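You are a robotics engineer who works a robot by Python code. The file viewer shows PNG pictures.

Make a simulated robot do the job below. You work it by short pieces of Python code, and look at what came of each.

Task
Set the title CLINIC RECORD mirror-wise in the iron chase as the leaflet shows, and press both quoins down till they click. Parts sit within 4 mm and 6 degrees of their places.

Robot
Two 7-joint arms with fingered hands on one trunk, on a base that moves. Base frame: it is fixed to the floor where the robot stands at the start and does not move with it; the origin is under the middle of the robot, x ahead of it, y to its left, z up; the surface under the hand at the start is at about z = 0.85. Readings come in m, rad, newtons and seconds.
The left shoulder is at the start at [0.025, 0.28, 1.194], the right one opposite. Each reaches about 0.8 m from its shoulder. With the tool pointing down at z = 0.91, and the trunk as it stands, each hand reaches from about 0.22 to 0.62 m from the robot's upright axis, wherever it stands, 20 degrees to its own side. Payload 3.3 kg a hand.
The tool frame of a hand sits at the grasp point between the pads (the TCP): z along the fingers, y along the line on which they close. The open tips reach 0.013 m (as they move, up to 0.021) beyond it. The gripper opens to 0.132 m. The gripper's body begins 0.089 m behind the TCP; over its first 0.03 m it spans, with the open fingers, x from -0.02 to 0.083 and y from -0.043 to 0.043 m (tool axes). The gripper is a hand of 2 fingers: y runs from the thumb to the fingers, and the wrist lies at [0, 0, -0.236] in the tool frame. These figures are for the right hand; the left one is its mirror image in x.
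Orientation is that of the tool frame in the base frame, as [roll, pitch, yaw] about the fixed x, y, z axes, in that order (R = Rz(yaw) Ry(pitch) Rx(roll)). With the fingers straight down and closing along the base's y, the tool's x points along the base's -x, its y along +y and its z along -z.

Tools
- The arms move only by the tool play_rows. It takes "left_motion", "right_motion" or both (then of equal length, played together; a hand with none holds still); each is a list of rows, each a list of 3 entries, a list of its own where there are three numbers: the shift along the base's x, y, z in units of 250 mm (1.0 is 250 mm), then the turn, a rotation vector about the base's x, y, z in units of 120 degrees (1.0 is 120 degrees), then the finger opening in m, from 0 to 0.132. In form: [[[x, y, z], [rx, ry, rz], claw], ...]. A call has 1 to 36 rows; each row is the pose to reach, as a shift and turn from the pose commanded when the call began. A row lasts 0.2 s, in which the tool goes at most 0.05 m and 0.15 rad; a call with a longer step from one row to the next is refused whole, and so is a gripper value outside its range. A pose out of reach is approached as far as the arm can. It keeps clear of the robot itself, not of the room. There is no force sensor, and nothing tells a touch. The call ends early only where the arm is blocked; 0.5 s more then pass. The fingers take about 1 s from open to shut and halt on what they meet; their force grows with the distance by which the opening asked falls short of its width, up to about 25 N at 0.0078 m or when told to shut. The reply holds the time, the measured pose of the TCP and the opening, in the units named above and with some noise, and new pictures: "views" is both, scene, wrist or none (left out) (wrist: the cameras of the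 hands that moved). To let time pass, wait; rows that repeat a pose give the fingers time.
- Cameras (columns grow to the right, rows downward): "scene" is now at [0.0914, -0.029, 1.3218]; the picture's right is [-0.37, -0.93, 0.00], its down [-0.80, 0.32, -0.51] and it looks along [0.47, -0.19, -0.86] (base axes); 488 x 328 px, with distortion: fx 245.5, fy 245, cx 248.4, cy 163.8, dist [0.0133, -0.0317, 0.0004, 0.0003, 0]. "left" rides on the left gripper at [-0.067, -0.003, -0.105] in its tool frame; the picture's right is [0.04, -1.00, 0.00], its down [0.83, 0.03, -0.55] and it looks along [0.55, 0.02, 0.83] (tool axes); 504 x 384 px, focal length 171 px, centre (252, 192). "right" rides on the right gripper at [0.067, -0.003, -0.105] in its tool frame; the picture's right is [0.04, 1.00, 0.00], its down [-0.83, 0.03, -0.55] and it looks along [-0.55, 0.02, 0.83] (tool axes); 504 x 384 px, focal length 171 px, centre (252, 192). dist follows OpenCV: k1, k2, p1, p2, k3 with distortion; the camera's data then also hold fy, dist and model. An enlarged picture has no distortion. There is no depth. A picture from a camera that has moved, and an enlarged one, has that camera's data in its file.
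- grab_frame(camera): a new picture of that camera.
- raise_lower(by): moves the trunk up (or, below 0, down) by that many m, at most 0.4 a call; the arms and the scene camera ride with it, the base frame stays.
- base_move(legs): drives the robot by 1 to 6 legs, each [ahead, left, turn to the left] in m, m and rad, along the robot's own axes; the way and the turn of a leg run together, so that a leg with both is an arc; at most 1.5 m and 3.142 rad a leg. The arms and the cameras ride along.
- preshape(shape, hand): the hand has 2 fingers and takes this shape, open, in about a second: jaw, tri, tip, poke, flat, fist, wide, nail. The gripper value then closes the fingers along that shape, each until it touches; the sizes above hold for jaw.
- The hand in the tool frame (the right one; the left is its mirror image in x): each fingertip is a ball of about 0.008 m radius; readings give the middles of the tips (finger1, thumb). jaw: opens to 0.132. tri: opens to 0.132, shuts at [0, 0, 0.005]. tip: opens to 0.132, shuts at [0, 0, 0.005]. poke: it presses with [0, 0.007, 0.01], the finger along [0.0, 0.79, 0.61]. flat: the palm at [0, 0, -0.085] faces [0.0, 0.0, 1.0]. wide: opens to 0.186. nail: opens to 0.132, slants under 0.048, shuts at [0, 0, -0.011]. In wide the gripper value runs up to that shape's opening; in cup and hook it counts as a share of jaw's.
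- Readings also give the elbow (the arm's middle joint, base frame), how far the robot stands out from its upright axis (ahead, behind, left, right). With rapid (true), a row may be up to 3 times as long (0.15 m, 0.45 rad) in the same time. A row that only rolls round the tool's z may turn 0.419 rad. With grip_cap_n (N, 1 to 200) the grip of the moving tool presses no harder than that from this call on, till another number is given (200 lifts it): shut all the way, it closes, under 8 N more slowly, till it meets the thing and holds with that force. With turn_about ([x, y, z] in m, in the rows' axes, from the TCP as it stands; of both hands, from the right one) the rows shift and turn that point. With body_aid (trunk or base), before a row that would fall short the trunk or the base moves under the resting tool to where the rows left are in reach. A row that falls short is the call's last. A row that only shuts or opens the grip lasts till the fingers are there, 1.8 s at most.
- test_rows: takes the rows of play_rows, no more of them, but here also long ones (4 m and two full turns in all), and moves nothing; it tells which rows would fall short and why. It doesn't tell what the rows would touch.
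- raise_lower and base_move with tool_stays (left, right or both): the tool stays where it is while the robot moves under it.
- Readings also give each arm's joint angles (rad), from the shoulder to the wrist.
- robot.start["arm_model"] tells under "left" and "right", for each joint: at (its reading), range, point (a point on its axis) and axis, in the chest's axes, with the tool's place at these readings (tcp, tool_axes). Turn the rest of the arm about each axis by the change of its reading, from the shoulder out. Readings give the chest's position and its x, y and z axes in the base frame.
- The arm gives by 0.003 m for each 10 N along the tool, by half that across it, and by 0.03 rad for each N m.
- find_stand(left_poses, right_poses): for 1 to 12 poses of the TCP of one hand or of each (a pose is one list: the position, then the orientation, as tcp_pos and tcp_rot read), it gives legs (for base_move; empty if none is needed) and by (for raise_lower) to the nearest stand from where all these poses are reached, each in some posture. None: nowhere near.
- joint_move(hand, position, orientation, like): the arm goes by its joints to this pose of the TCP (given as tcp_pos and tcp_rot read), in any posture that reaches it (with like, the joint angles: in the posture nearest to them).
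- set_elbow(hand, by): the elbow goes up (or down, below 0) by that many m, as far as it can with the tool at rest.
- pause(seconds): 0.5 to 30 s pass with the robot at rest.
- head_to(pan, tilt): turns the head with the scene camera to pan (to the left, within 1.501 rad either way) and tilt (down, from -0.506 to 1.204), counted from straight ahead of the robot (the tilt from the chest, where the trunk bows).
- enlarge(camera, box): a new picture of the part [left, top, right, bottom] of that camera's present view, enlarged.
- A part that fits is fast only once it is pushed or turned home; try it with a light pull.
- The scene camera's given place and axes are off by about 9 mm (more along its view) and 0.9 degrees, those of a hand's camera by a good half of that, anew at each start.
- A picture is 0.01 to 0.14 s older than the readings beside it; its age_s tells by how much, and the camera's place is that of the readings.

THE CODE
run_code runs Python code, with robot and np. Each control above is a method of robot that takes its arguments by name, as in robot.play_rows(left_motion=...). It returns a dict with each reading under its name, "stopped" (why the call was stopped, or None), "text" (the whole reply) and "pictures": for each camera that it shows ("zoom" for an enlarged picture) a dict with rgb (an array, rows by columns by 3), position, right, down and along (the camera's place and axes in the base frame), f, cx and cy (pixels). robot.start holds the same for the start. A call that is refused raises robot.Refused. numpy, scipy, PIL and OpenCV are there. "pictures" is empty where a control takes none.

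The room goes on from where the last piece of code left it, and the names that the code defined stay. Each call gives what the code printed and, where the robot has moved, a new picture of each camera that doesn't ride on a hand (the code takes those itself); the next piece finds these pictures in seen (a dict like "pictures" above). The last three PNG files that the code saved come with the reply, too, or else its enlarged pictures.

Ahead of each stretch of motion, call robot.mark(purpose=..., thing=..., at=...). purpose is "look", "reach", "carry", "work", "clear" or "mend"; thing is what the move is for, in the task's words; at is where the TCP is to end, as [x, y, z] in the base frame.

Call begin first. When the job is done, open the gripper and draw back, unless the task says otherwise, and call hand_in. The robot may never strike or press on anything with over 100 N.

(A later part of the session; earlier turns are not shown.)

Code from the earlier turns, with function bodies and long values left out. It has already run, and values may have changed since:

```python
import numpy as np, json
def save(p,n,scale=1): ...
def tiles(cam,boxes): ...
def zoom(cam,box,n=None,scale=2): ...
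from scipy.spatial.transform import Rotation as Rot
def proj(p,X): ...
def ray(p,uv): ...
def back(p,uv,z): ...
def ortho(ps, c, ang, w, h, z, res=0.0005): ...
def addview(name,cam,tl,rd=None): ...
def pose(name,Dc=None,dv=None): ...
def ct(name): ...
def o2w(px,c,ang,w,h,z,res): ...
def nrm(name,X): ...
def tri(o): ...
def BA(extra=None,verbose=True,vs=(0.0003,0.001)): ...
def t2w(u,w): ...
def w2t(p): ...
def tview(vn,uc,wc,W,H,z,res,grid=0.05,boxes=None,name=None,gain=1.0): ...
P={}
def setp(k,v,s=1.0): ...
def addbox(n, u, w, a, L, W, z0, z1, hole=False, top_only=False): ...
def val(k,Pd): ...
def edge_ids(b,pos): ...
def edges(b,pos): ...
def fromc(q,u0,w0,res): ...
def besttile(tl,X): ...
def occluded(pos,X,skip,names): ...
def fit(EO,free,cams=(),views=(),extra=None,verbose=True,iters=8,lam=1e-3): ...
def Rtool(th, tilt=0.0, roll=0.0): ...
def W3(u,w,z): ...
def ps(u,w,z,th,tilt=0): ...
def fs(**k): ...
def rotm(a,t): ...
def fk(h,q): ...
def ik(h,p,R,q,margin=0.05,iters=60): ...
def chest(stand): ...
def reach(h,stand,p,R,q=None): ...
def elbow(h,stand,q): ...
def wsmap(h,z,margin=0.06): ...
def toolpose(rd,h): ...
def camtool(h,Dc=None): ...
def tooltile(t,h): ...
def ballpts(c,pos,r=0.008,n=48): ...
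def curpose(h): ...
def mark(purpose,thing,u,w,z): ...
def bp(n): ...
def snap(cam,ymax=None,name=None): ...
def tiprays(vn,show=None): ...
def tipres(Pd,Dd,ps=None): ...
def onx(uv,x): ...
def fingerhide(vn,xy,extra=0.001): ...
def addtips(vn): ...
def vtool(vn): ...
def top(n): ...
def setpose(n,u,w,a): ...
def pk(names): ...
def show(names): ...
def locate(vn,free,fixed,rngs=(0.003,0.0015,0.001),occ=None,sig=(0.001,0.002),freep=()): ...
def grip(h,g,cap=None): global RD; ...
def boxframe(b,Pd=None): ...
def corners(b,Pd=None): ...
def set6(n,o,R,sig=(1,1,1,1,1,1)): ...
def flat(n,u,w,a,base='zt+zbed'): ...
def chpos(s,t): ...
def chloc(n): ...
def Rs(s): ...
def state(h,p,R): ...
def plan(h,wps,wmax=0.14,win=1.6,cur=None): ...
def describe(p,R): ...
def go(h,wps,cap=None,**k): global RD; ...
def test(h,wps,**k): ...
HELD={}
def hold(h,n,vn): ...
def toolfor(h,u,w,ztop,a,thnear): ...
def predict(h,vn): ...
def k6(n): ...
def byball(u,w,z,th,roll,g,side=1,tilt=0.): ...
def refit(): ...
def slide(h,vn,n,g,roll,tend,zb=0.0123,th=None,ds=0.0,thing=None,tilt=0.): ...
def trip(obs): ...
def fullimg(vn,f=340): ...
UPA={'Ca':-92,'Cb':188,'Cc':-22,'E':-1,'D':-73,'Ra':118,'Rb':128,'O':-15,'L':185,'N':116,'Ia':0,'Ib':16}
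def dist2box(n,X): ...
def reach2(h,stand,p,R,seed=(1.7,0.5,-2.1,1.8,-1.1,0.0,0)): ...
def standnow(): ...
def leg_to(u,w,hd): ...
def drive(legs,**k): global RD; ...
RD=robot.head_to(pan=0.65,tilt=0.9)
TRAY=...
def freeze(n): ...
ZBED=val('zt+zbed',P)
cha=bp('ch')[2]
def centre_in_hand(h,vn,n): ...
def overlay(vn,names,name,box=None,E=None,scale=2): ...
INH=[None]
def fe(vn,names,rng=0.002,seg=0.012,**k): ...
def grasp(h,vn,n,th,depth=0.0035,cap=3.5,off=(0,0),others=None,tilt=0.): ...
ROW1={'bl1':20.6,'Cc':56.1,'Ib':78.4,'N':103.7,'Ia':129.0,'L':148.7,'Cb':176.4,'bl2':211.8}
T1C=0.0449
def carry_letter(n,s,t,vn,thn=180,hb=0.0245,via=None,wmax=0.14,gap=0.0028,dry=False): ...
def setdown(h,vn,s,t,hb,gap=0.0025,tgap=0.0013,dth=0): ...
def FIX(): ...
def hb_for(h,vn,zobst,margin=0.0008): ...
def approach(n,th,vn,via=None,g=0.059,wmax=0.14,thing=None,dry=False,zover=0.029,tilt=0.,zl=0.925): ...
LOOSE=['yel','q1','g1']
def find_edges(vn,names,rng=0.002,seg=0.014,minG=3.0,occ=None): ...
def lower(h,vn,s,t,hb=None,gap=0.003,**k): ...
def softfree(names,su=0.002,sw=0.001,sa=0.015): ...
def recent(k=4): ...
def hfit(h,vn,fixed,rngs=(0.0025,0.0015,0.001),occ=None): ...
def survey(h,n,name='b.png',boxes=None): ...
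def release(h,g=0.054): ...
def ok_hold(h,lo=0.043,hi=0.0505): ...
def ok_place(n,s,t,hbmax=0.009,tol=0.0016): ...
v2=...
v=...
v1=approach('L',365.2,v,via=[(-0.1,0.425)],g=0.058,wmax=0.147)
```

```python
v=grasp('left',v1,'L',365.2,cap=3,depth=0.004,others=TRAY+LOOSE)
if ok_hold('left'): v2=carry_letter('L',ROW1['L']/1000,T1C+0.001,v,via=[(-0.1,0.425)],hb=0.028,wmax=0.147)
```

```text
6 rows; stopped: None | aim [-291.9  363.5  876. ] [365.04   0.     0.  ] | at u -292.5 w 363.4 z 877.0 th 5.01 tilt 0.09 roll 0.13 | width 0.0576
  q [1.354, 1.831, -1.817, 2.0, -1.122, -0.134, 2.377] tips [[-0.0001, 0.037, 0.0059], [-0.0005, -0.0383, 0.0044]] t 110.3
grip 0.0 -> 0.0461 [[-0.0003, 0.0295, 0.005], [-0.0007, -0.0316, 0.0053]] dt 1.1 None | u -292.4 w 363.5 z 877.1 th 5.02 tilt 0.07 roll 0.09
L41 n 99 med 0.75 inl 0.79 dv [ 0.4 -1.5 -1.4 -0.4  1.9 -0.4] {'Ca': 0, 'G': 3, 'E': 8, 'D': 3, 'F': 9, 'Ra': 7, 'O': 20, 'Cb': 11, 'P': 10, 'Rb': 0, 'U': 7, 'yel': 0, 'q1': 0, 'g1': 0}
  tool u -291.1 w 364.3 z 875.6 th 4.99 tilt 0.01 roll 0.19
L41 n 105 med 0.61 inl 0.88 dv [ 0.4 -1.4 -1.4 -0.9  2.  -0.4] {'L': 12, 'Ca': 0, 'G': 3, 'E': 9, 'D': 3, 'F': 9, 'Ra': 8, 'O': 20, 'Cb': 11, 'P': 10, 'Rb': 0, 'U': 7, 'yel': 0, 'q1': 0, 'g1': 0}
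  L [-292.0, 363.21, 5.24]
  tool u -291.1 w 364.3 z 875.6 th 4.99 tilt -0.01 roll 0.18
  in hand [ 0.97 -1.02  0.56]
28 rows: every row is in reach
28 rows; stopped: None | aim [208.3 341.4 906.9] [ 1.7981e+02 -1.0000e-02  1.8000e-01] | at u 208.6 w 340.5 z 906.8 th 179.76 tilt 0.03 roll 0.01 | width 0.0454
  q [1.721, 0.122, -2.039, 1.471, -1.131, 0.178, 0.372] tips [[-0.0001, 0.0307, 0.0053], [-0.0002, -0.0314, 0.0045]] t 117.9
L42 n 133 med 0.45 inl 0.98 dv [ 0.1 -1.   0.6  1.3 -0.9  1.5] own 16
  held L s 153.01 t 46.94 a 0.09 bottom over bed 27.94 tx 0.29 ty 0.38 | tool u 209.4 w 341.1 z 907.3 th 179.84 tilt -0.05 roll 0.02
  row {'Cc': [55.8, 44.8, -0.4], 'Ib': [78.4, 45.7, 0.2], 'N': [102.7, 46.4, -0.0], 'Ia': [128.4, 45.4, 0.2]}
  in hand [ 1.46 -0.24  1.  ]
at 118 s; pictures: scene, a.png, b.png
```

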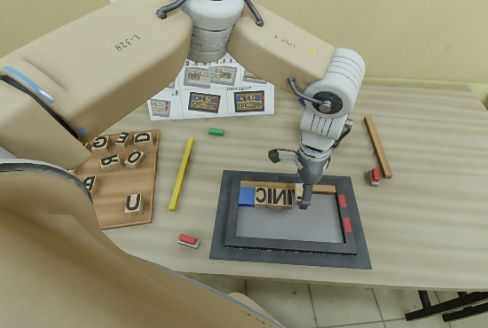

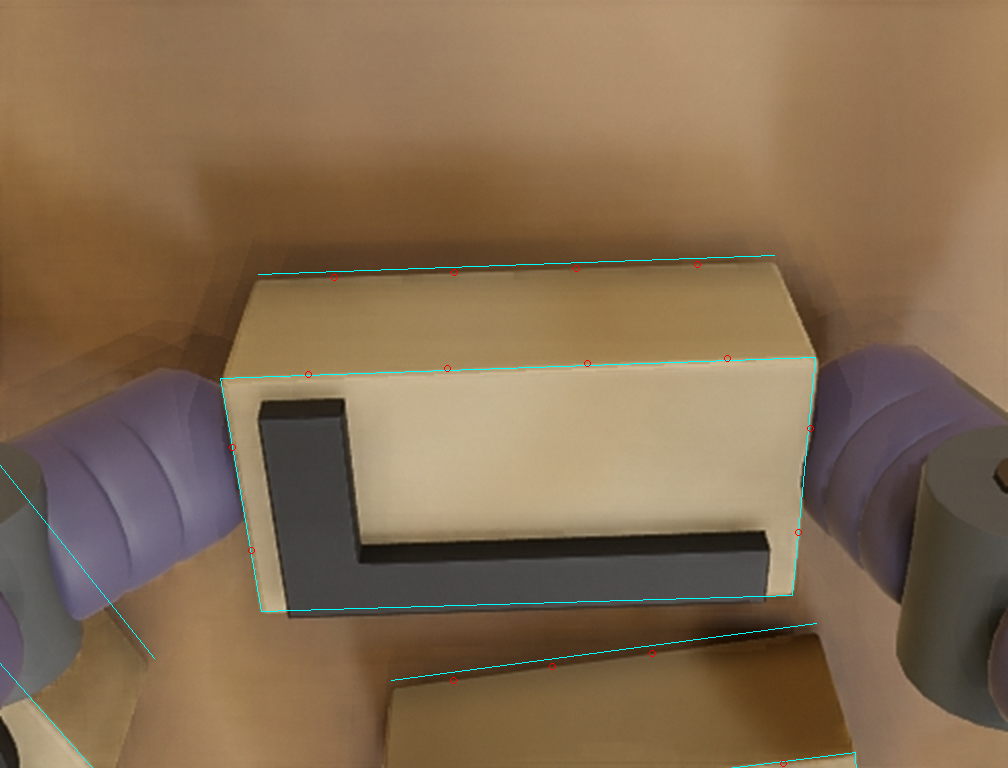

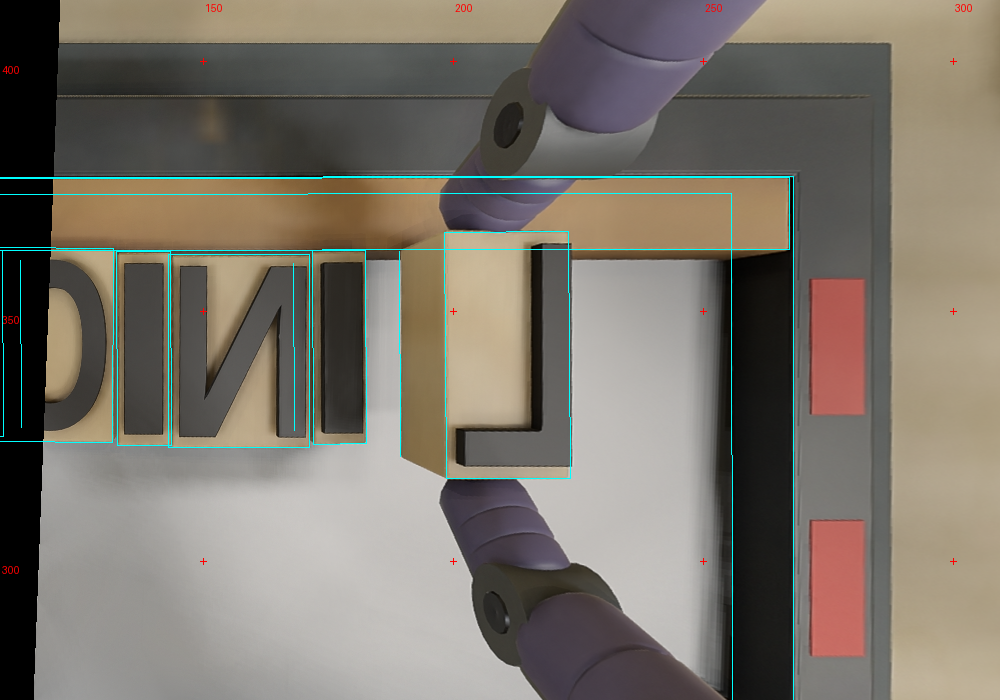

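```python
v=lower('left',v2,ROW1['L']/1000,T1C-0.0004)
if ok_place('L',ROW1['L']/1000,T1C): v=release('left')
for n,m in (('Cb','F'),('Ca','G')):
    u,w,a=bp(n); a=np.radians(UPA[n]); dv=np.array([-np.sin(a),np.cos(a)]); rv=np.array([np.cos(a),np.sin(a)])
    for sg in (1,-1):
        print(n,'head' if sg>0 else 'foot',[round(1000*min(dist2box(k,W3(*(np.array([u,w])+o*rv+sg*dv*(0.0247+0.008+0.003)),0.87)) for k in TRAY if k!=n),1) for o in (-.008,-.004,0,.004,.008)])
```

```text
hb 7.0
7 rows; stopped: None | aim [205.  343.5 886.4] [ 1.7976e+02 -5.0000e-02  2.0000e-02] | at u 204.8 w 342.8 z 886.6 th 179.80 tilt 0.14 roll 0.08 | width 0.0456
  q [1.677, 0.126, -2.061, 1.45, -1.101, 0.145, 0.351] tips [[-0.0001, 0.0307, 0.0053], [-0.0002, -0.0314, 0.0045]] t 119.6
L43 n 120 med 0.41 inl 0.98 dv [ 0.1 -1.2  0.9  2.4 -2.4  1.1] own 11
  held L s 149.11 t 44.70 a -0.01 bottom over bed 7.91 tx 0.37 ty 0.23 | tool u 205.5 w 343.6 z 887.2 th 179.86 tilt -0.04 roll 0.14
  row {'Cc': [55.9, 44.6, -0.3], 'Ib': [78.5, 45.7, 0.0], 'N': [102.7, 46.4, -0.1], 'Ia': [128.5, 45.3, 0.4]}
  in hand [ 1.43 -0.    0.94]
grip 0.054 -> 0.0523 [[0.0001, 0.0346, 0.0063], [-0.0005, -0.0339, 0.004]] dt 1.0 None | u 204.5 w 342.6 z 886.3 th 179.82 tilt 0.10 roll 0.10
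L44 med 0.5 inl 0.91 tool u 205.2 w 343.4 z 887.0 th 179.87 tilt -0.08 roll 0.17
  row {'Cc': [55.9, 44.6, -0.3], 'Ib': [78.2, 45.7, 0.1], 'N': [102.4, 46.4, 0.3], 'Ia': [129.5, 45.6, -0.2], 'L': [147.7, 45.0, -0.5]}
Cb head [np.float64(46.6), np.float64(48.7), np.float64(50.7), np.float64(52.8), np.float64(55.0)]
Cb foot [np.float64(9.9), np.float64(9.5), np.float64(9.2), np.float64(8.8), np.float64(9.6)]
Ca head [np.float64(6.8), np.float64(7.9), np.float64(8.9), np.float64(10.0), np.float64(11.0)]
Ca foot [np.float64(70.2), np.float64(66.9), np.float64(63.7), np.float64(60.6), np.float64(57.6)]
at 121 s; pictures: scene, a.png, b.png
```

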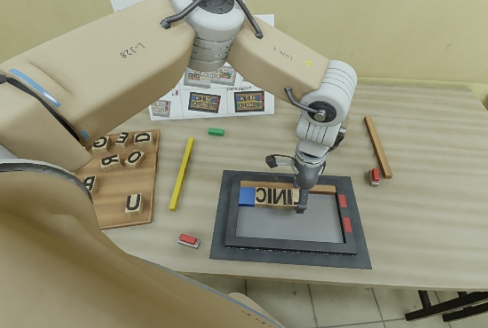

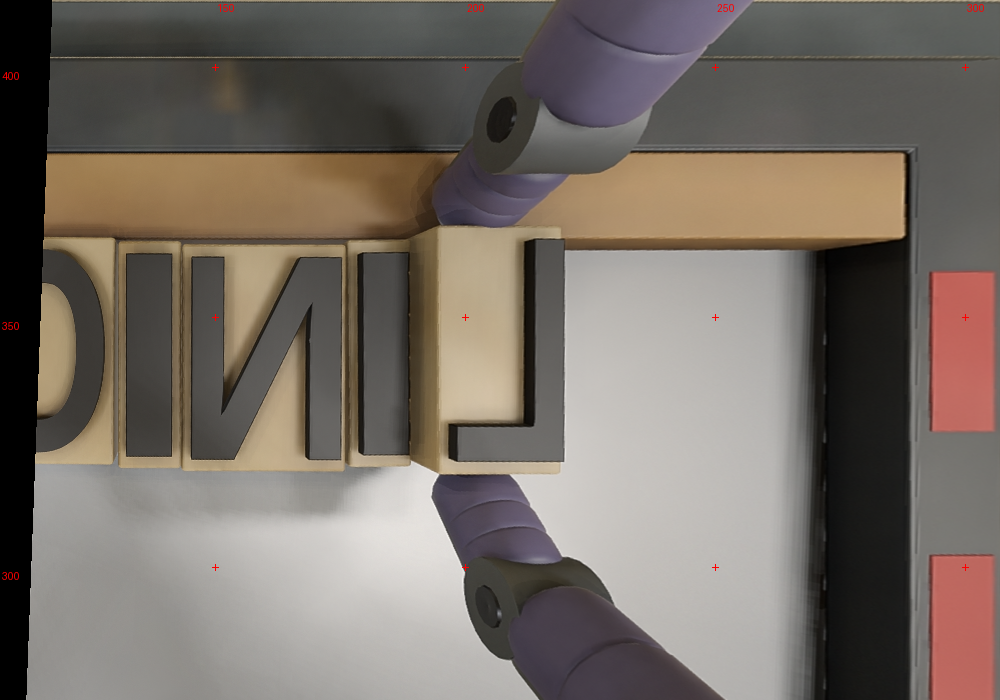

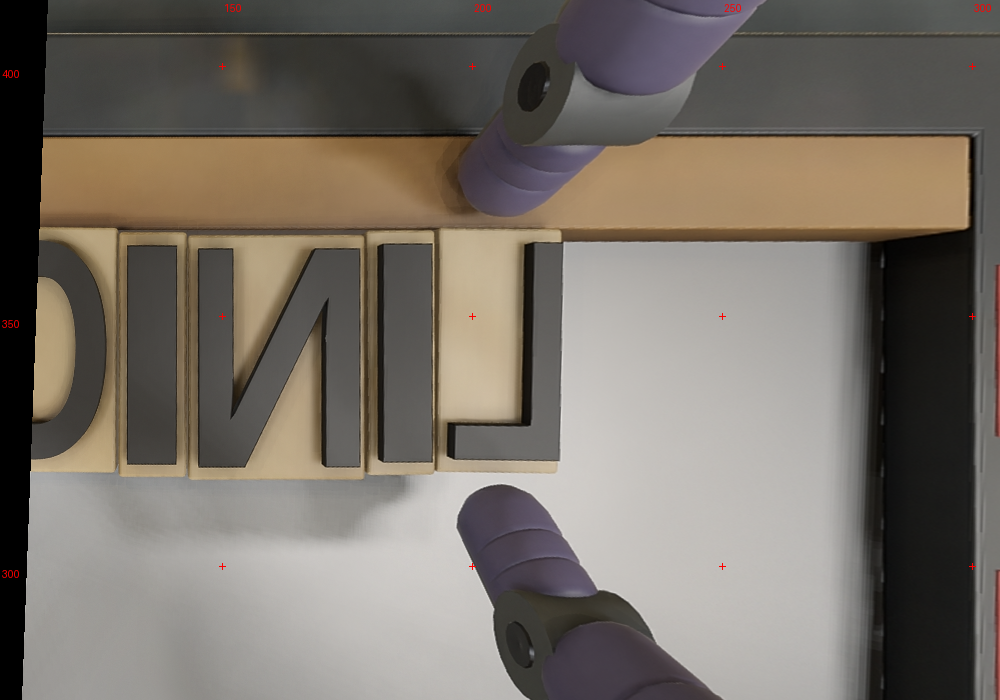

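```python
v1=approach('Cb',187.8,v,via=[(-0.1,0.425),(-0.3,0.39)],g=0.056)
```

```text
21 rows: every row is in reach
21 rows; stopped: None | aim [-413.4  338.9  904. ] [187.73   0.     0.  ] | at u -413.6 w 337.9 z 902.8 th 187.32 tilt 0.12 roll -0.19 | width 0.0557
  q [1.281, 2.084, -1.749, 1.752, -1.112, 0.07, -1.187] tips [[-0.0002, 0.0361, 0.0056], [0.0002, -0.0364, 0.0046]] t 125.9
L45 n 104 med 0.6 inl 0.88 dv [ 0.3 -0.5  0.5  0.7 -0.3  0.9] {'Ca': 14, 'G': 11, 'E': 0, 'D': 0, 'F': 11, 'Ra': 6, 'O': 7, 'P': 10, 'Rb': 4, 'U': 7, 'yel': 6, 'q1': 0, 'g1': 0, 'Cb': 16}
  tool u -413.3 w 338.4 z 903.2 th 187.37 tilt 0.08 roll -0.18
L45 n 102 med 0.32 inl 0.98 dv [ 0.3 -0.6  0.5  0.7  0.1  1. ] {'Cb': 16, 'Ca': 14, 'G': 11, 'E': 0, 'D': 0, 'F': 11, 'Ra': 8, 'O': 7, 'P': 12, 'Rb': 4, 'U': 11, 'yel': 6, 'q1': 0, 'g1': 0}
  Cb [-413.31, 338.93, 7.65]
  tool u -413.3 w 338.4 z 903.2 th 187.38 tilt 0.09 roll -0.20
at 126 s; pictures: scene, b.png
```

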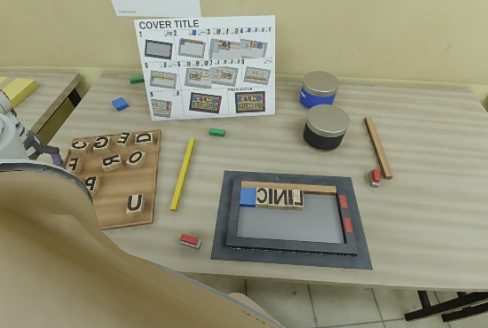

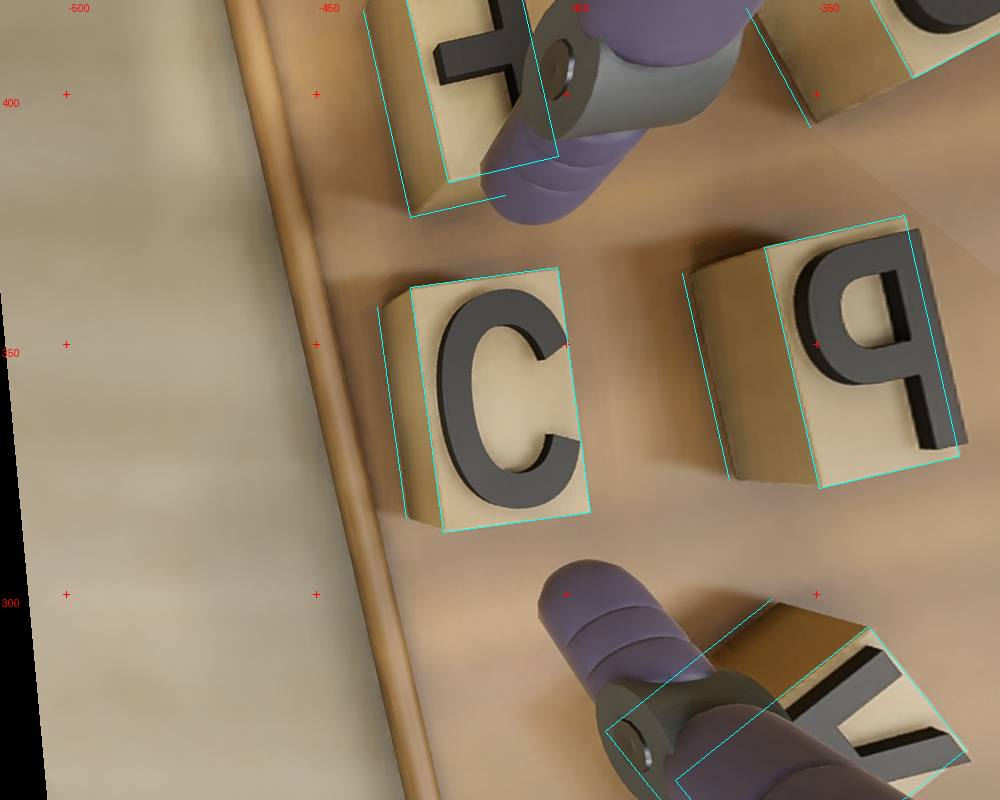

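```python
v=grasp('left',v1,'Cb',187.8,cap=3,depth=0.0038,off=(0,0.0023),others=TRAY+LOOSE)
locate(v,['F'],[m for m in TRAY if m!='F'],rngs=(0.002,0.001))
if ok_hold('left'): v2=carry_letter('Cb',ROW1['Cb']/1000,T1C+0.001,v,thn=0,via=[(-0.3,0.39),(-0.1,0.425)],hb=0.028,wmax=0.147)
```

```text
6 rows; stopped: None | aim [-413.   336.6  876.2] [187.65   0.     0.  ] | at u -414.1 w 337.0 z 875.8 th 187.86 tilt 0.07 roll 0.20 | width 0.0557
  q [1.302, 2.051, -1.878, 1.724, -0.998, 0.049, -1.182] tips [[-0.0002, 0.0361, 0.0056], [0.0002, -0.0364, 0.0046]] t 127.5
grip 0.0 -> 0.0466 [[0.0007, 0.0296, 0.0046], [0.0001, -0.0322, 0.0047]] dt 1.0 None | u -414.1 w 337.1 z 875.7 th 187.86 tilt 0.06 roll 0.22
L46 n 53 med 1.14 inl 0.75 dv [-0.3 -0.2  0.   1.2  0.7 -1.5] {'Ca': 7, 'G': 7, 'E': 2, 'D': 0, 'F': 7, 'Ra': 0, 'O': 1, 'P': 10, 'Rb': 3, 'U': 3, 'yel': 0, 'q1': 0, 'g1': 0}
  tool u -413.9 w 336.7 z 875.6 th 187.78 tilt 0.00 roll 0.17
L46 n 63 med 0.37 inl 0.94 dv [-0.3 -0.3 -0.   0.4  1.3 -0.6] {'Cb': 16, 'Ca': 7, 'G': 7, 'E': 2, 'D': 0, 'F': 6, 'Ra': 2, 'O': 0, 'P': 12, 'Rb': 3, 'U': 4, 'yel': 0, 'q1': 0, 'g1': 0}
  Cb [-412.96, 337.93, 8.15]
  tool u -413.8 w 336.8 z 875.6 th 187.82 tilt 0.06 roll 0.15
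  in hand [ 0.94 -0.98  0.6 ]
L46 n 48 med 0.4 inl 0.94 dv [-0.3 -0.3  0.   0.4  1.  -0.7] {'F': 8, 'Ca': 7, 'G': 7, 'E': 2, 'D': 0, 'Ra': 2, 'O': 1, 'P': 12, 'Rb': 3, 'U': 3}
  F [-419.58, 416.5, 13.11]
  tool u -413.8 w 336.8 z 875.7 th 187.82 tilt 0.05 roll 0.16
28 rows: every row is in reach
28 rows; stopped: None | aim [237.9 343.4 907. ] [-0.26  0.06  0.15] | at u 236.1 w 343.6 z 907.4 th 359.71 tilt 0.16 roll 0.13 | width 0.0459
  q [1.703, 0.014, -2.047, 1.285, -1.145, 0.246, -2.836] tips [[0.0001, 0.031, 0.0046], [0.0001, -0.0322, 0.0047]] t 135.2
L47 n 137 med 0.49 inl 0.99 dv [ 0.9 -1.5 -0.1  0.4 -0.4  0.3] own 23
  held Cb s 178.27 t 43.89 a -0.00 bottom over bed 28.10 tx -0.01 ty -0.13 | tool u 237.1 w 345.0 z 907.3 th 359.72 tilt 0.19 roll 0.12
  row {'Ib': [76.1, 45.6, 0.2], 'N': [103.5, 46.3, 0.2], 'Ia': [130.1, 45.4, -0.4], 'L': [149.3, 45.0, -0.6]}
  in hand [ 1.01 -0.59  0.79]
at 135 s; pictures: scene, a.png, b.png
```

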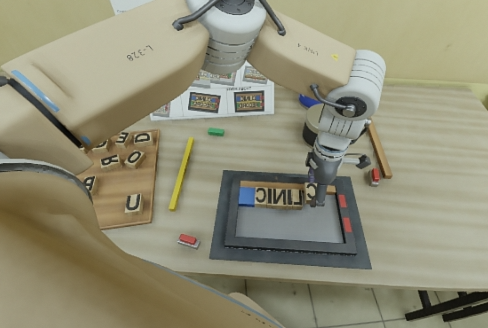

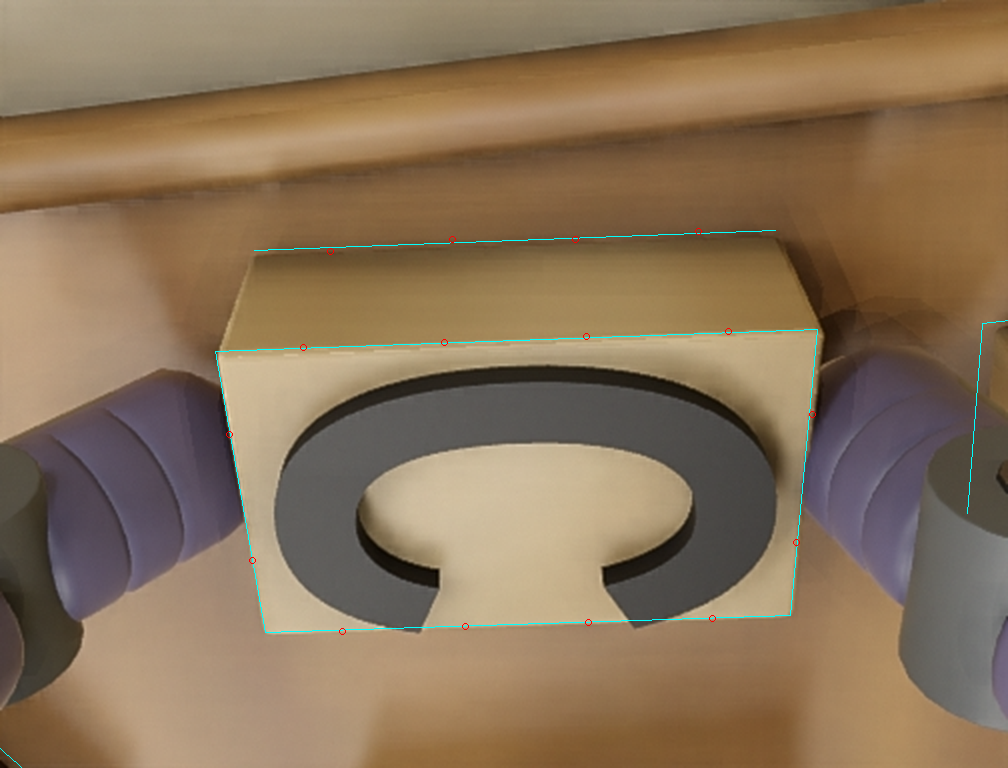

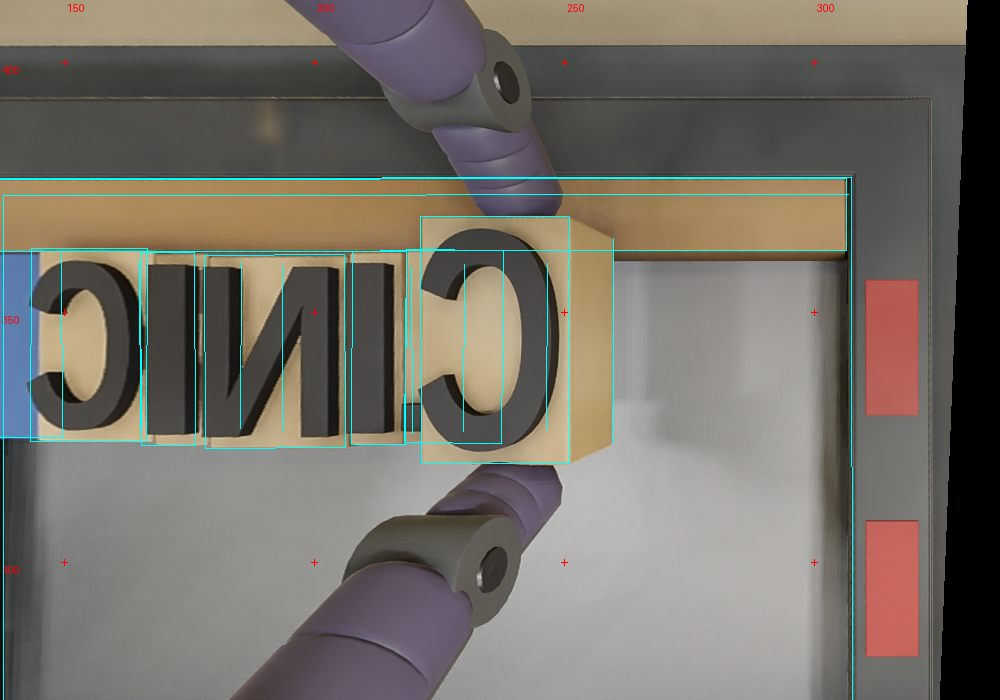

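```python
for m,(s_,t_) in {'Ib':(78.3,45.7),'N':(102.9,46.4),'Ia':(128.8,45.5),'L':(148.4,45.0)}.items(): setpose(m,*chpos(s_/1e3,t_/1e3),cha+180*round((bp(m)[2]-cha)/180))
v=lower('left',v2,ROW1['Cb']/1000,T1C-0.0002,hb=hb_for('left',v2,ZBED+P['hF'],0.001))
if ok_place('Cb',ROW1['Cb']/1000,T1C,hbmax=0.0095): v=release('left')
```

```text
hb 7.7
7 rows; stopped: None | aim [235.2 344.2 886.8] [-0.27  0.19  0.12] | at u 235.4 w 343.1 z 889.3 th 359.56 tilt 0.18 roll -0.13 | width 0.0459
  q [1.66, 0.007, -2.068, 1.265, -1.115, 0.216, -2.84] tips [[0.0007, 0.0308, 0.0045], [0.0001, -0.0322, 0.0047]] t 136.8
L48 n 131 med 0.58 inl 0.94 dv [ 0.2 -1.  -1.6 -1.   1.6  1.8] own 17
  held Cb s 177.69 t 45.45 a -0.21 bottom over bed 8.61 tx -0.17 ty -1.03 | tool u 236.4 w 343.5 z 887.6 th 359.66 tilt 0.09 roll -0.07
  row {'Ib': [75.7, 45.6, -0.3], 'N': [103.2, 46.5, 0.0], 'Ia': [130.3, 45.4, 0.0], 'L': [149.5, 45.0, -0.4]}
  in hand [ 0.93 -0.67  0.62]
grip 0.054 -> 0.0516 [[-0.0005, 0.0329, 0.0049], [-0.0004, -0.0342, 0.0055]] dt 1.3 None | u 234.7 w 341.7 z 887.2 th 359.78 tilt 0.25 roll -0.00
L49 med 0.6 inl 0.94 tool u 235.4 w 343.3 z 887.4 th 359.72 tilt 0.17 roll -0.06
  row {'Ib': [75.4, 45.3, -0.0], 'N': [103.1, 46.4, 0.1], 'Ia': [130.3, 45.4, -0.4], 'L': [149.1, 45.1, -0.8], 'Cb': [179.2, 47.0, -1.0]}
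at 138 s; pictures: scene, a.png, b.png
```

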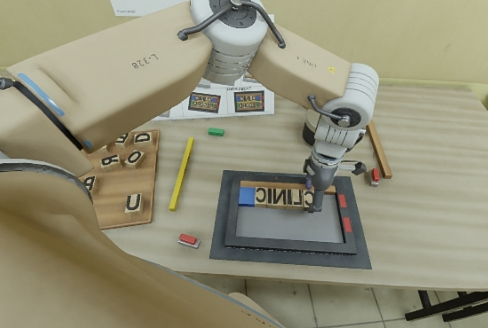

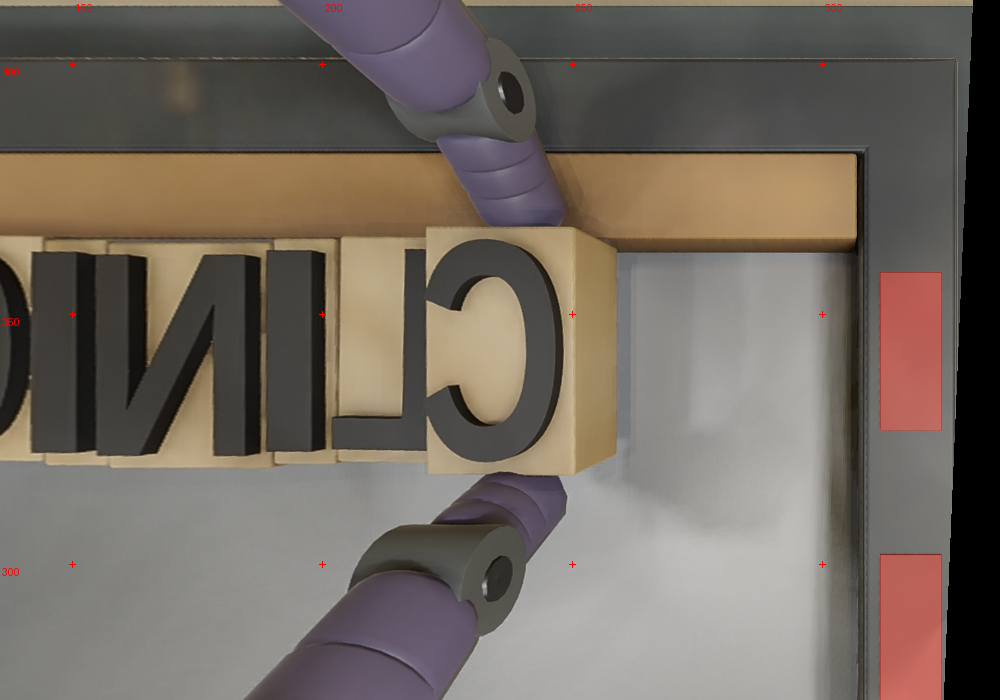

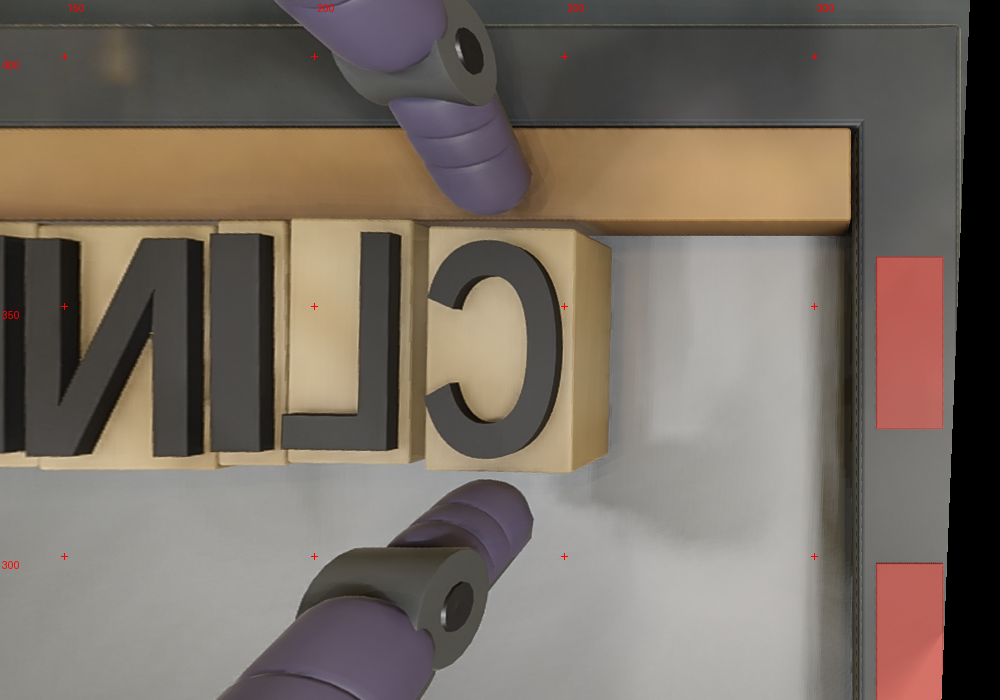

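```python
for m,(s_,t_) in {'Ib':(78.3,45.7),'N':(102.9,46.4),'Ia':(128.8,45.5),'L':(148.6,45.0)}.items(): setpose(m,*chpos(s_/1e3,t_/1e3),cha+180*round((bp(m)[2]-cha)/180))
show(['bl2','g2','F'])
pos,R=pose('R15'); d=R@np.array([(820-504)/341,(610-384)/341,1]); print('rear furniture foot',w2t(pos-d*pos[2]/d[2]))
pos,R=pose('L20'); d=R@np.array([(185-504)/341,(650-384)/341,1]); print('rear furniture',w2t(pos-d*pos[2]/d[2]))
stF=(-0.16,-0.02,-55,0.08); u,w,a=bp('bl2')
for z in (0.865,0.91):
    q,e=reach2('left',stF,W3(u,w,z),Rtool(np.radians(223.8))); print(round(e,4),np.round(q,2),elbow('left',stF,q))
q,e=reach2('left',stF,W3(-0.33,0.53,0.93),Rtool(np.radians(200))); print(round(e,4),np.round(q,2),elbow('left',stF,q))
u,w,a=bp('g2')
for st_ in [(-0.16,-0.02,-55,0.08),(-0.18,-0.02,-68,0.08),(-0.2,-0.02,-68,0.08)]:
  for tl in (20,30,40,-30):
    q,e=reach2('left',st_,W3(u,w,0.865),Rtool(np.radians(292.4),np.radians(tl))); print(st_,tl,round(e,4),np.round(q,2),elbow('left',st_,q))
```

```text
bl2 [-405.25, 701.34, 43.76]
  g2 [-396.57, 852.0, -67.58]
  F [-419.58, 416.5, 13.11]
rear furniture foot [-2.12852065 -1.79389455]
rear furniture [ 1.49234816 -3.12036307]
0.0 [ 1.64  1.33 -2.52  0.81 -0.84  0.58 -0.15] [[-0.3, 0.224, 1.274], [-0.389, 0.502, 1.255], [-0.405, 0.701, 1.101]]
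0.0 [ 1.84  1.38 -2.41  0.78 -1.15  0.45 -0.37] [[-0.3, 0.224, 1.274], [-0.399, 0.499, 1.271], [-0.405, 0.701, 1.146]]
0.0 [ 1.59  1.82 -1.74  2.04 -1.42 -0.08 -0.05] [[-0.3, 0.224, 1.274], [-0.502, 0.435, 1.269], [-0.33, 0.53, 1.166]]
(-0.16, -0.02, -55, 0.08) 20 0.0345 [ 1.12  1.01 -2.52  0.18 -0.35  0.72  1.47] [[-0.3, 0.224, 1.274], [-0.322, 0.499, 1.176], [-0.367, 0.747, 1.089]]
(-0.16, -0.02, -55, 0.08) 30 0.0008 [ 1.07  0.96 -2.52  0.16 -0.33  0.56  1.54] [[-0.3, 0.224, 1.274], [-0.314, 0.494, 1.163], [-0.352, 0.742, 1.07]]
(-0.16, -0.02, -55, 0.08) 40 0.0 [ 1.35  1.12 -2.5   0.71 -0.42 -0.02  1.42] [[-0.3, 0.224, 1.274], [-0.338, 0.508, 1.217], [-0.339, 0.712, 1.046]]
(-0.16, -0.02, -55, 0.08) -30 0.2307 [ 0.92  1.35 -2.19  0.48  0.12  1.37  2.  ] [[-0.3, 0.224, 1.274], [-0.414, 0.485, 1.208], [-0.482, 0.713, 1.082]]
(-0.18, -0.02, -68, 0.08) 20 0.0062 [ 0.7   1.26 -2.35  0.2  -0.    0.78  1.81] [[-0.262, 0.249, 1.274], [-0.315, 0.52, 1.177], [-0.365, 0.77, 1.088]]
(-0.18, -0.02, -68, 0.08) 30 0.0 [ 1.26  1.42 -2.52  0.71 -0.33  0.25  1.46] [[-0.262, 0.249, 1.274], [-0.322, 0.532, 1.232], [-0.352, 0.743, 1.07]]
(-0.18, -0.02, -68, 0.08) 40 0.0 [ 1.36  1.49 -2.52  0.94 -0.35 -0.14  1.42] [[-0.262, 0.249, 1.274], [-0.337, 0.53, 1.242], [-0.339, 0.711, 1.046]]
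(-0.18, -0.02, -68, 0.08) -30 0.1806 [ 0.43  1.52 -1.74  0.48  0.06  1.38  1.83] [[-0.262, 0.249, 1.274], [-0.358, 0.522, 1.232], [-0.42, 0.761, 1.124]]
(-0.2, -0.02, -68, 0.08) 20 0.0034 [ 0.78  1.24 -2.46  0.2  -0.    0.78  1.85] [[-0.282, 0.249, 1.274], [-0.325, 0.522, 1.177], [-0.365, 0.773, 1.088]]
(-0.2, -0.02, -68, 0.08) 30 0.0 [ 1.32  1.4  -2.52  0.73 -0.39  0.21  1.43] [[-0.282, 0.249, 1.274], [-0.335, 0.534, 1.234], [-0.352, 0.743, 1.07]]
(-0.2, -0.02, -68, 0.08) 40 0.0 [ 1.4   1.46 -2.52  0.96 -0.4  -0.16  1.42] [[-0.282, 0.249, 1.274], [-0.349, 0.532, 1.242], [-0.339, 0.712, 1.046]]
(-0.2, -0.02, -68, 0.08) -30 0.1796 [ 0.48  1.51 -1.77  0.48  0.07  1.38  1.87] [[-0.282, 0.249, 1.274], [-0.375, 0.522, 1.23], [-0.433, 0.762, 1.12]]
at 138 s; pictures: none, as the robot has not moved
```

```python
cur=vtool(v); st=state('left',*cur); u,w,a=bp('bl2')
wps=[dict(z=0.908,v=0.012),dict(u=-0.08,w=0.43,z=0.925,th=105,tilt=0,roll=0,g=0.062),dict(u=-0.34,w=0.52,z=0.925,th=200)]
if test('left',wps,cur=cur,wmax=0.147):
    mark('reach','far blue spacer',u,w,0.866)
    go('left',wps,cur=cur,wmax=0.147)
    drive([leg_to(-0.16,-0.02,-55)],tool_stays='left'); print(describe(*curpose('left')),RD['left_joint angles'])
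    v=snap('left'); E=locate(v,['F'],[m for m in TRAY if m!='F']+['yel','g1'],rngs=(0.004,0.002,0.001))
    save(robot.grab_frame(camera='left')['pictures']['left'],'a.png',2)
```

```text
28 rows: every row is in reach
28 rows; stopped: None | aim [-340.  520.  925.] [200.   0.   0.] | at u -340.3 w 517.6 z 924.1 th 199.82 tilt -0.07 roll 0.07 | width 0.0618
  q [1.674, 1.44, -1.883, 1.035, -1.382, 0.122, -1.033] tips [[-0.0004, 0.0388, 0.006], [0.0001, -0.04, 0.0048]] t 144.9
[[-0.13686260892293378, 0.21103690402076308, -0.3745554383275147]] None stand [-1.6000e-01 -1.7000e-02 -5.5025e+01] t 150.8
u -336.8 w 520.0 z 925.4 th 199.62 tilt -0.18 roll -0.12 [1.67, 1.871, -1.792, 2.089, -1.464, -0.089, -0.049]
L50 n 122 med 0.41 inl 0.97 dv [ 0.  -0.8 -0.6 -0.7 -1.9 -0.8] {'F': 8, 'Ca': 5, 'G': 12, 'E': 12, 'D': 11, 'Ra': 14, 'O': 4, 'P': 10, 'Rb': 0, 'U': 11, 'yel': 13, 'g1': 18}
  F [-420.04, 416.44, 12.37]
  tool u -336.1 w 520.5 z 924.9 th 199.58 tilt -0.15 roll -0.01
at 151 s; pictures: scene, a.png
```

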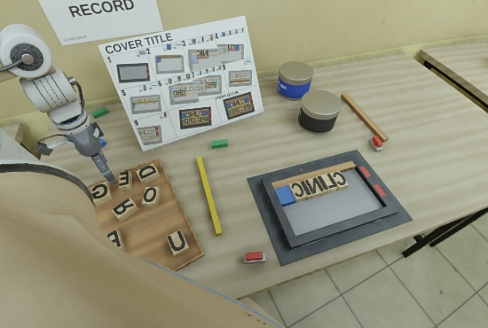

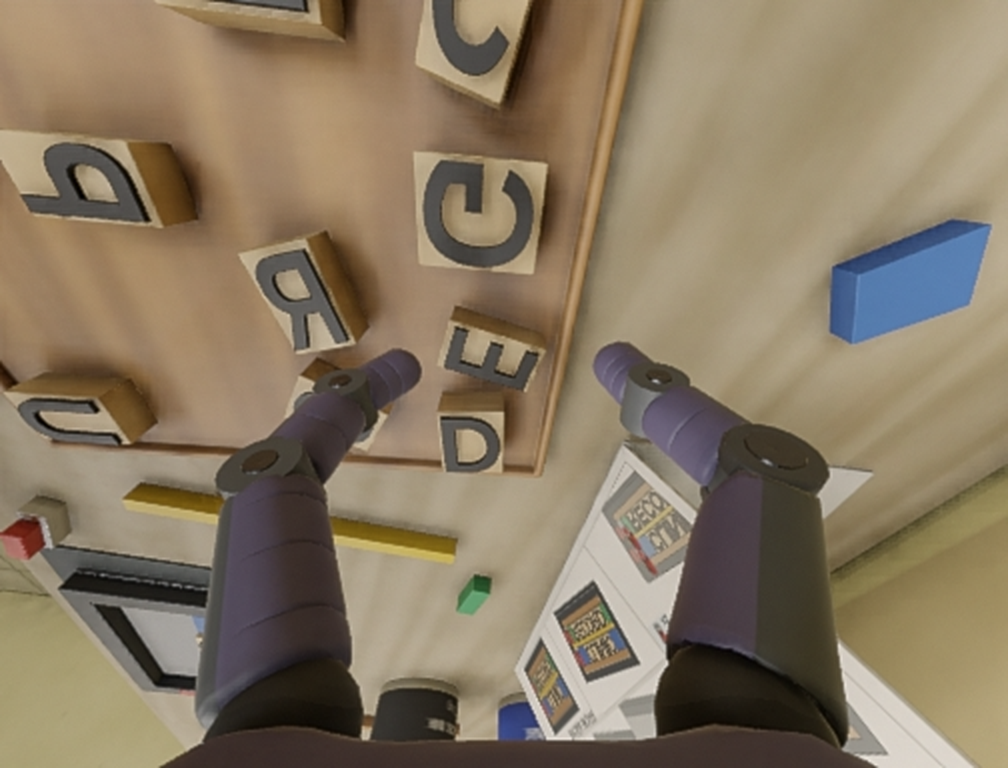

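```python
locate(v,['bl2'],TRAY+['yel','g1'],rngs=(0.003,0.0015))
cur=vtool(v); u,w,a=bp('bl2'); zt_=top('bl2')
wps=[dict(u=u+0.005,w=w-0.02,z=zt_+0.04,th=180+a,tilt=0,roll=0,v=0.035),dict(u=u,w=w,z=zt_+0.027,v=0.015)]
if test('left',wps+[dict(z=zt_,v=0.01)],cur=cur):
    go('left',wps,cur=cur)
    v1=snap('left'); oth=['g2','Ca','G','E','D']
    E=locate(v1,[],oth+['bl2'],rngs=(0.004,0.002)); E=locate(v1,['bl2'],oth,rngs=(0.0015,0.001))
    save(robot.grab_frame(camera='left')['pictures']['left'],'a.png',2)
    tview(v1,-0.36,0.76,0.3,0.3,zt_,0.0003,boxes=['bl2','g2'],name='b.png')
```

```text
L50 n 146 med 0.37 inl 0.94 dv [ 0.1 -0.8 -0.7 -0.8 -1.4 -0.8] {'bl2': 21, 'Ca': 5, 'G': 12, 'E': 12, 'D': 10, 'F': 8, 'Ra': 14, 'O': 4, 'P': 10, 'Rb': 0, 'U': 10, 'yel': 13, 'g1': 18}
  bl2 [-405.41, 701.68, 43.74]
  tool u -336.1 w 520.5 z 924.8 th 199.58 tilt -0.14 roll -0.04
11 rows: every row is in reach
9 rows; stopped: None | aim [-405.4  701.7  892.5] [223.74   0.     0.  ] | at u -405.2 w 701.9 z 891.4 th 223.67 tilt 0.07 roll -0.18 | width 0.0621
  q [1.332, 1.386, -1.721, 0.639, -1.286, 0.291, -0.545] tips [[-0.0004, 0.0388, 0.006], [0.0001, -0.04, 0.0048]] t 152.8
L51 n 25 med 0.53 inl 0.88 dv [ 1.3  0.7  2.  -0.6  2.7 -2.8] {'g2': 0, 'Ca': 0, 'G': 0, 'E': 0, 'D': 4, 'bl2': 18}
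  tool u -406.0 w 702.4 z 893.4 th 223.51 tilt 0.05 roll -0.34
L51 n 24 med 0.32 inl 1.0 dv [-0.7  1.1  1.3 -0.2  0.8 -1.3] {'bl2': 18, 'g2': 0, 'Ca': 0, 'G': 0, 'E': 2, 'D': 4}
  bl2 [-405.48, 699.72, 43.84]
  tool u -405.8 w 700.7 z 892.6 th 223.59 tilt 0.06 roll -0.22
at 153 s; pictures: scene, a.png, b.png
```

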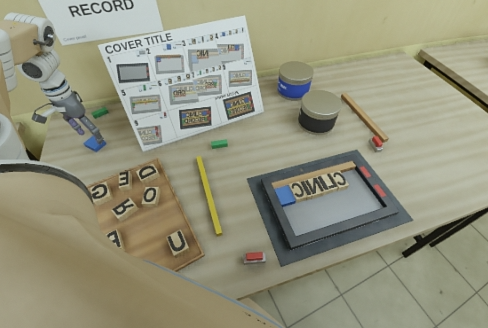

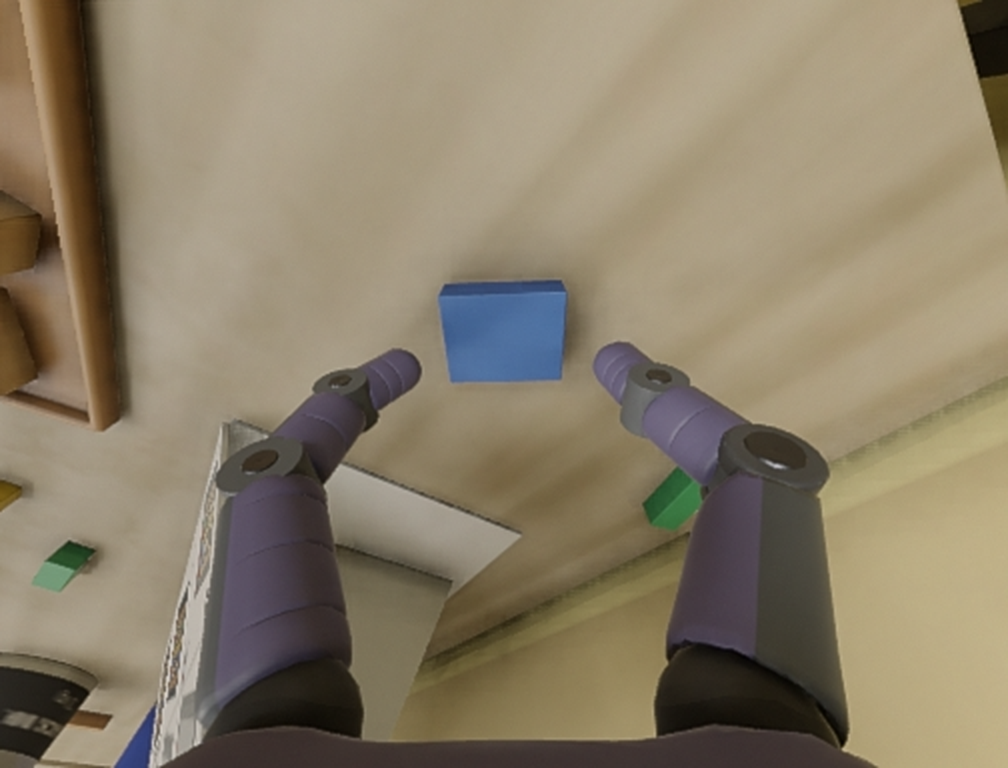

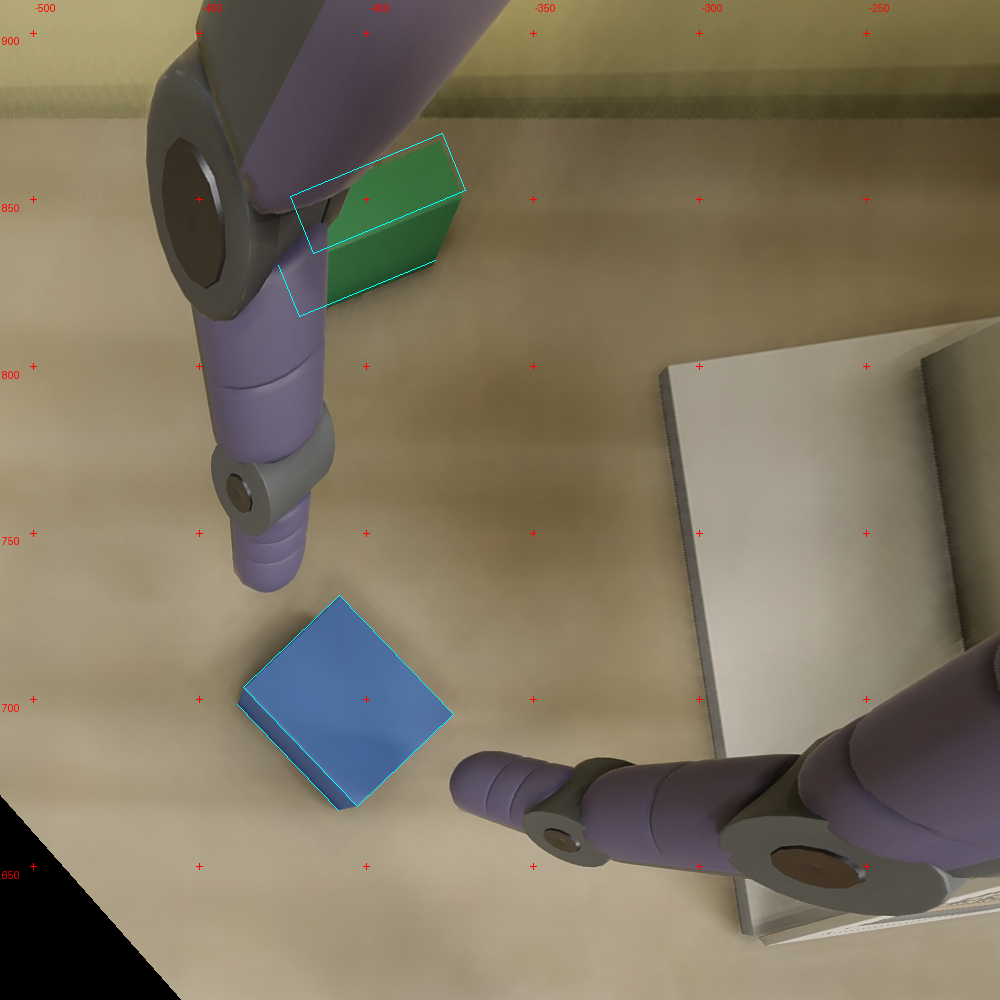

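```python
def grasp(h,vn,n,th,depth=0.0035,cap=3.5,off=(0,0),others=None,tilt=0.,selfref=False):
    u,w,a=bp(n); th=th+((a-th+45)%90-45); R=Rtool(np.radians(th),np.radians(tilt)); p=W3(u,w,top(n)-depth)+Rtool(np.radians(th))@np.array([off[0],off[1],0])-R[:,2]*0.005
    u,w=w2t(p); z=p[2]
    go(h,[dict(u=u,w=w,z=z+0.014,th=th,tilt=tilt,roll=0,v=0.008),dict(z=z,v=0.006)],cur=vtool(vn))
    grip(h,0.0,cap=cap); freeze(n); INH[0]=n
    v=snap(h); oth=[m for m in others if m!=n]; locate(v,[],oth+([n] if selfref else []),rngs=(0.003,0.0015),occ=oth+[n]); centre_in_hand(h,v,n); E=locate(v,[n],oth,rngs=(0.0015,0.001)); hold(h,n,v)
    if n in TRAY: TRAY.remove(n)
    if n in LOOSE: LOOSE.remove(n)
    overlay(v,[n]+oth,'a.png',E=E,scale=2)
    return v
v=grasp('left',v1,'bl2',223.8,cap=3.5,depth=0.0045,others=['g2','E','D'],selfref=True)
if ok_hold('left'):
    cur=vtool(v); st=state('left',*cur); u,w=chpos(0.2118,T1C); mark('carry','far blue spacer',u,w,0.874)
    wps=[dict(z=st[2]+0.03,w=st[1]-0.004,v=0.011),dict(u=-0.375,w=0.62,z=0.925,th=214),dict(u=-0.32,w=0.51,z=0.925,th=205)]
    if test('left',wps,cur=cur):
        go('left',wps,cur=cur)
        drive([leg_to(0.10,-0.06,-34)],tool_stays='left'); print(describe(*curpose('left')),RD['left_joint angles'],RD['left_width'])
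```

```text
6 rows; stopped: None | aim [-405.5  699.7  866. ] [223.84   0.     0.  ] | at u -407.0 w 700.2 z 865.9 th 223.71 tilt 0.12 roll 0.00 | width 0.0616
  q [1.201, 1.358, -1.717, 0.635, -1.173, 0.361, -0.485] tips [[-0.0004, 0.0388, 0.006], [0.0001, -0.04, 0.0048]] t 154.3
grip 0.0 -> 0.0453 [[0.0002, 0.0311, 0.0052], [-0.0003, -0.0309, 0.005]] dt 1.2 None | u -407.0 w 700.2 z 865.7 th 223.70 tilt 0.09 roll 0.02
L52 n 18 med 0.22 inl 1.0 dv [-1.2 -0.2 -0.6  0.1  0.4 -0.7] {'g2': 0, 'E': 0, 'D': 0, 'bl2': 18}
  tool u -406.3 w 699.1 z 865.1 th 223.66 tilt 0.08 roll 0.01
L52 n 18 med 0.24 inl 1.0 dv [-0.6 -0.1 -0.6  0.2  0.2 -0.2] {'bl2': 18, 'g2': 0, 'E': 0, 'D': 0}
  bl2 [-405.86, 700.27, 44.02]
  tool u -406.7 w 699.6 z 865.1 th 223.69 tilt 0.08 roll 0.02
  in hand [ 1.03  0.1  -0.46]
10 rows: every row is in reach
10 rows; stopped: None | aim [-320.  510.  925.] [2.05e+02 8.00e-02 2.00e-02] | at u -319.0 w 509.9 z 925.4 th 205.28 tilt 0.00 roll 0.11 | width 0.045
  q [1.18, 1.826, -1.445, 2.164, -1.293, -0.066, 0.173] tips [[0.0002, 0.0311, 0.0052], [-0.0003, -0.0309, 0.005]] t 158.3
[[0.15240133812176232, -0.21639851054444068, 0.36696370459129457]] None stand [  0.103  -0.062 -34.399] t 164.3
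u -317.7 w 512.2 z 924.9 th 205.31 tilt -0.00 roll 0.24 [1.148, 1.524, -1.271, 1.162, -1.436, 0.033, -0.888] 0.0453
at 164 s; pictures: scene, a.png
```

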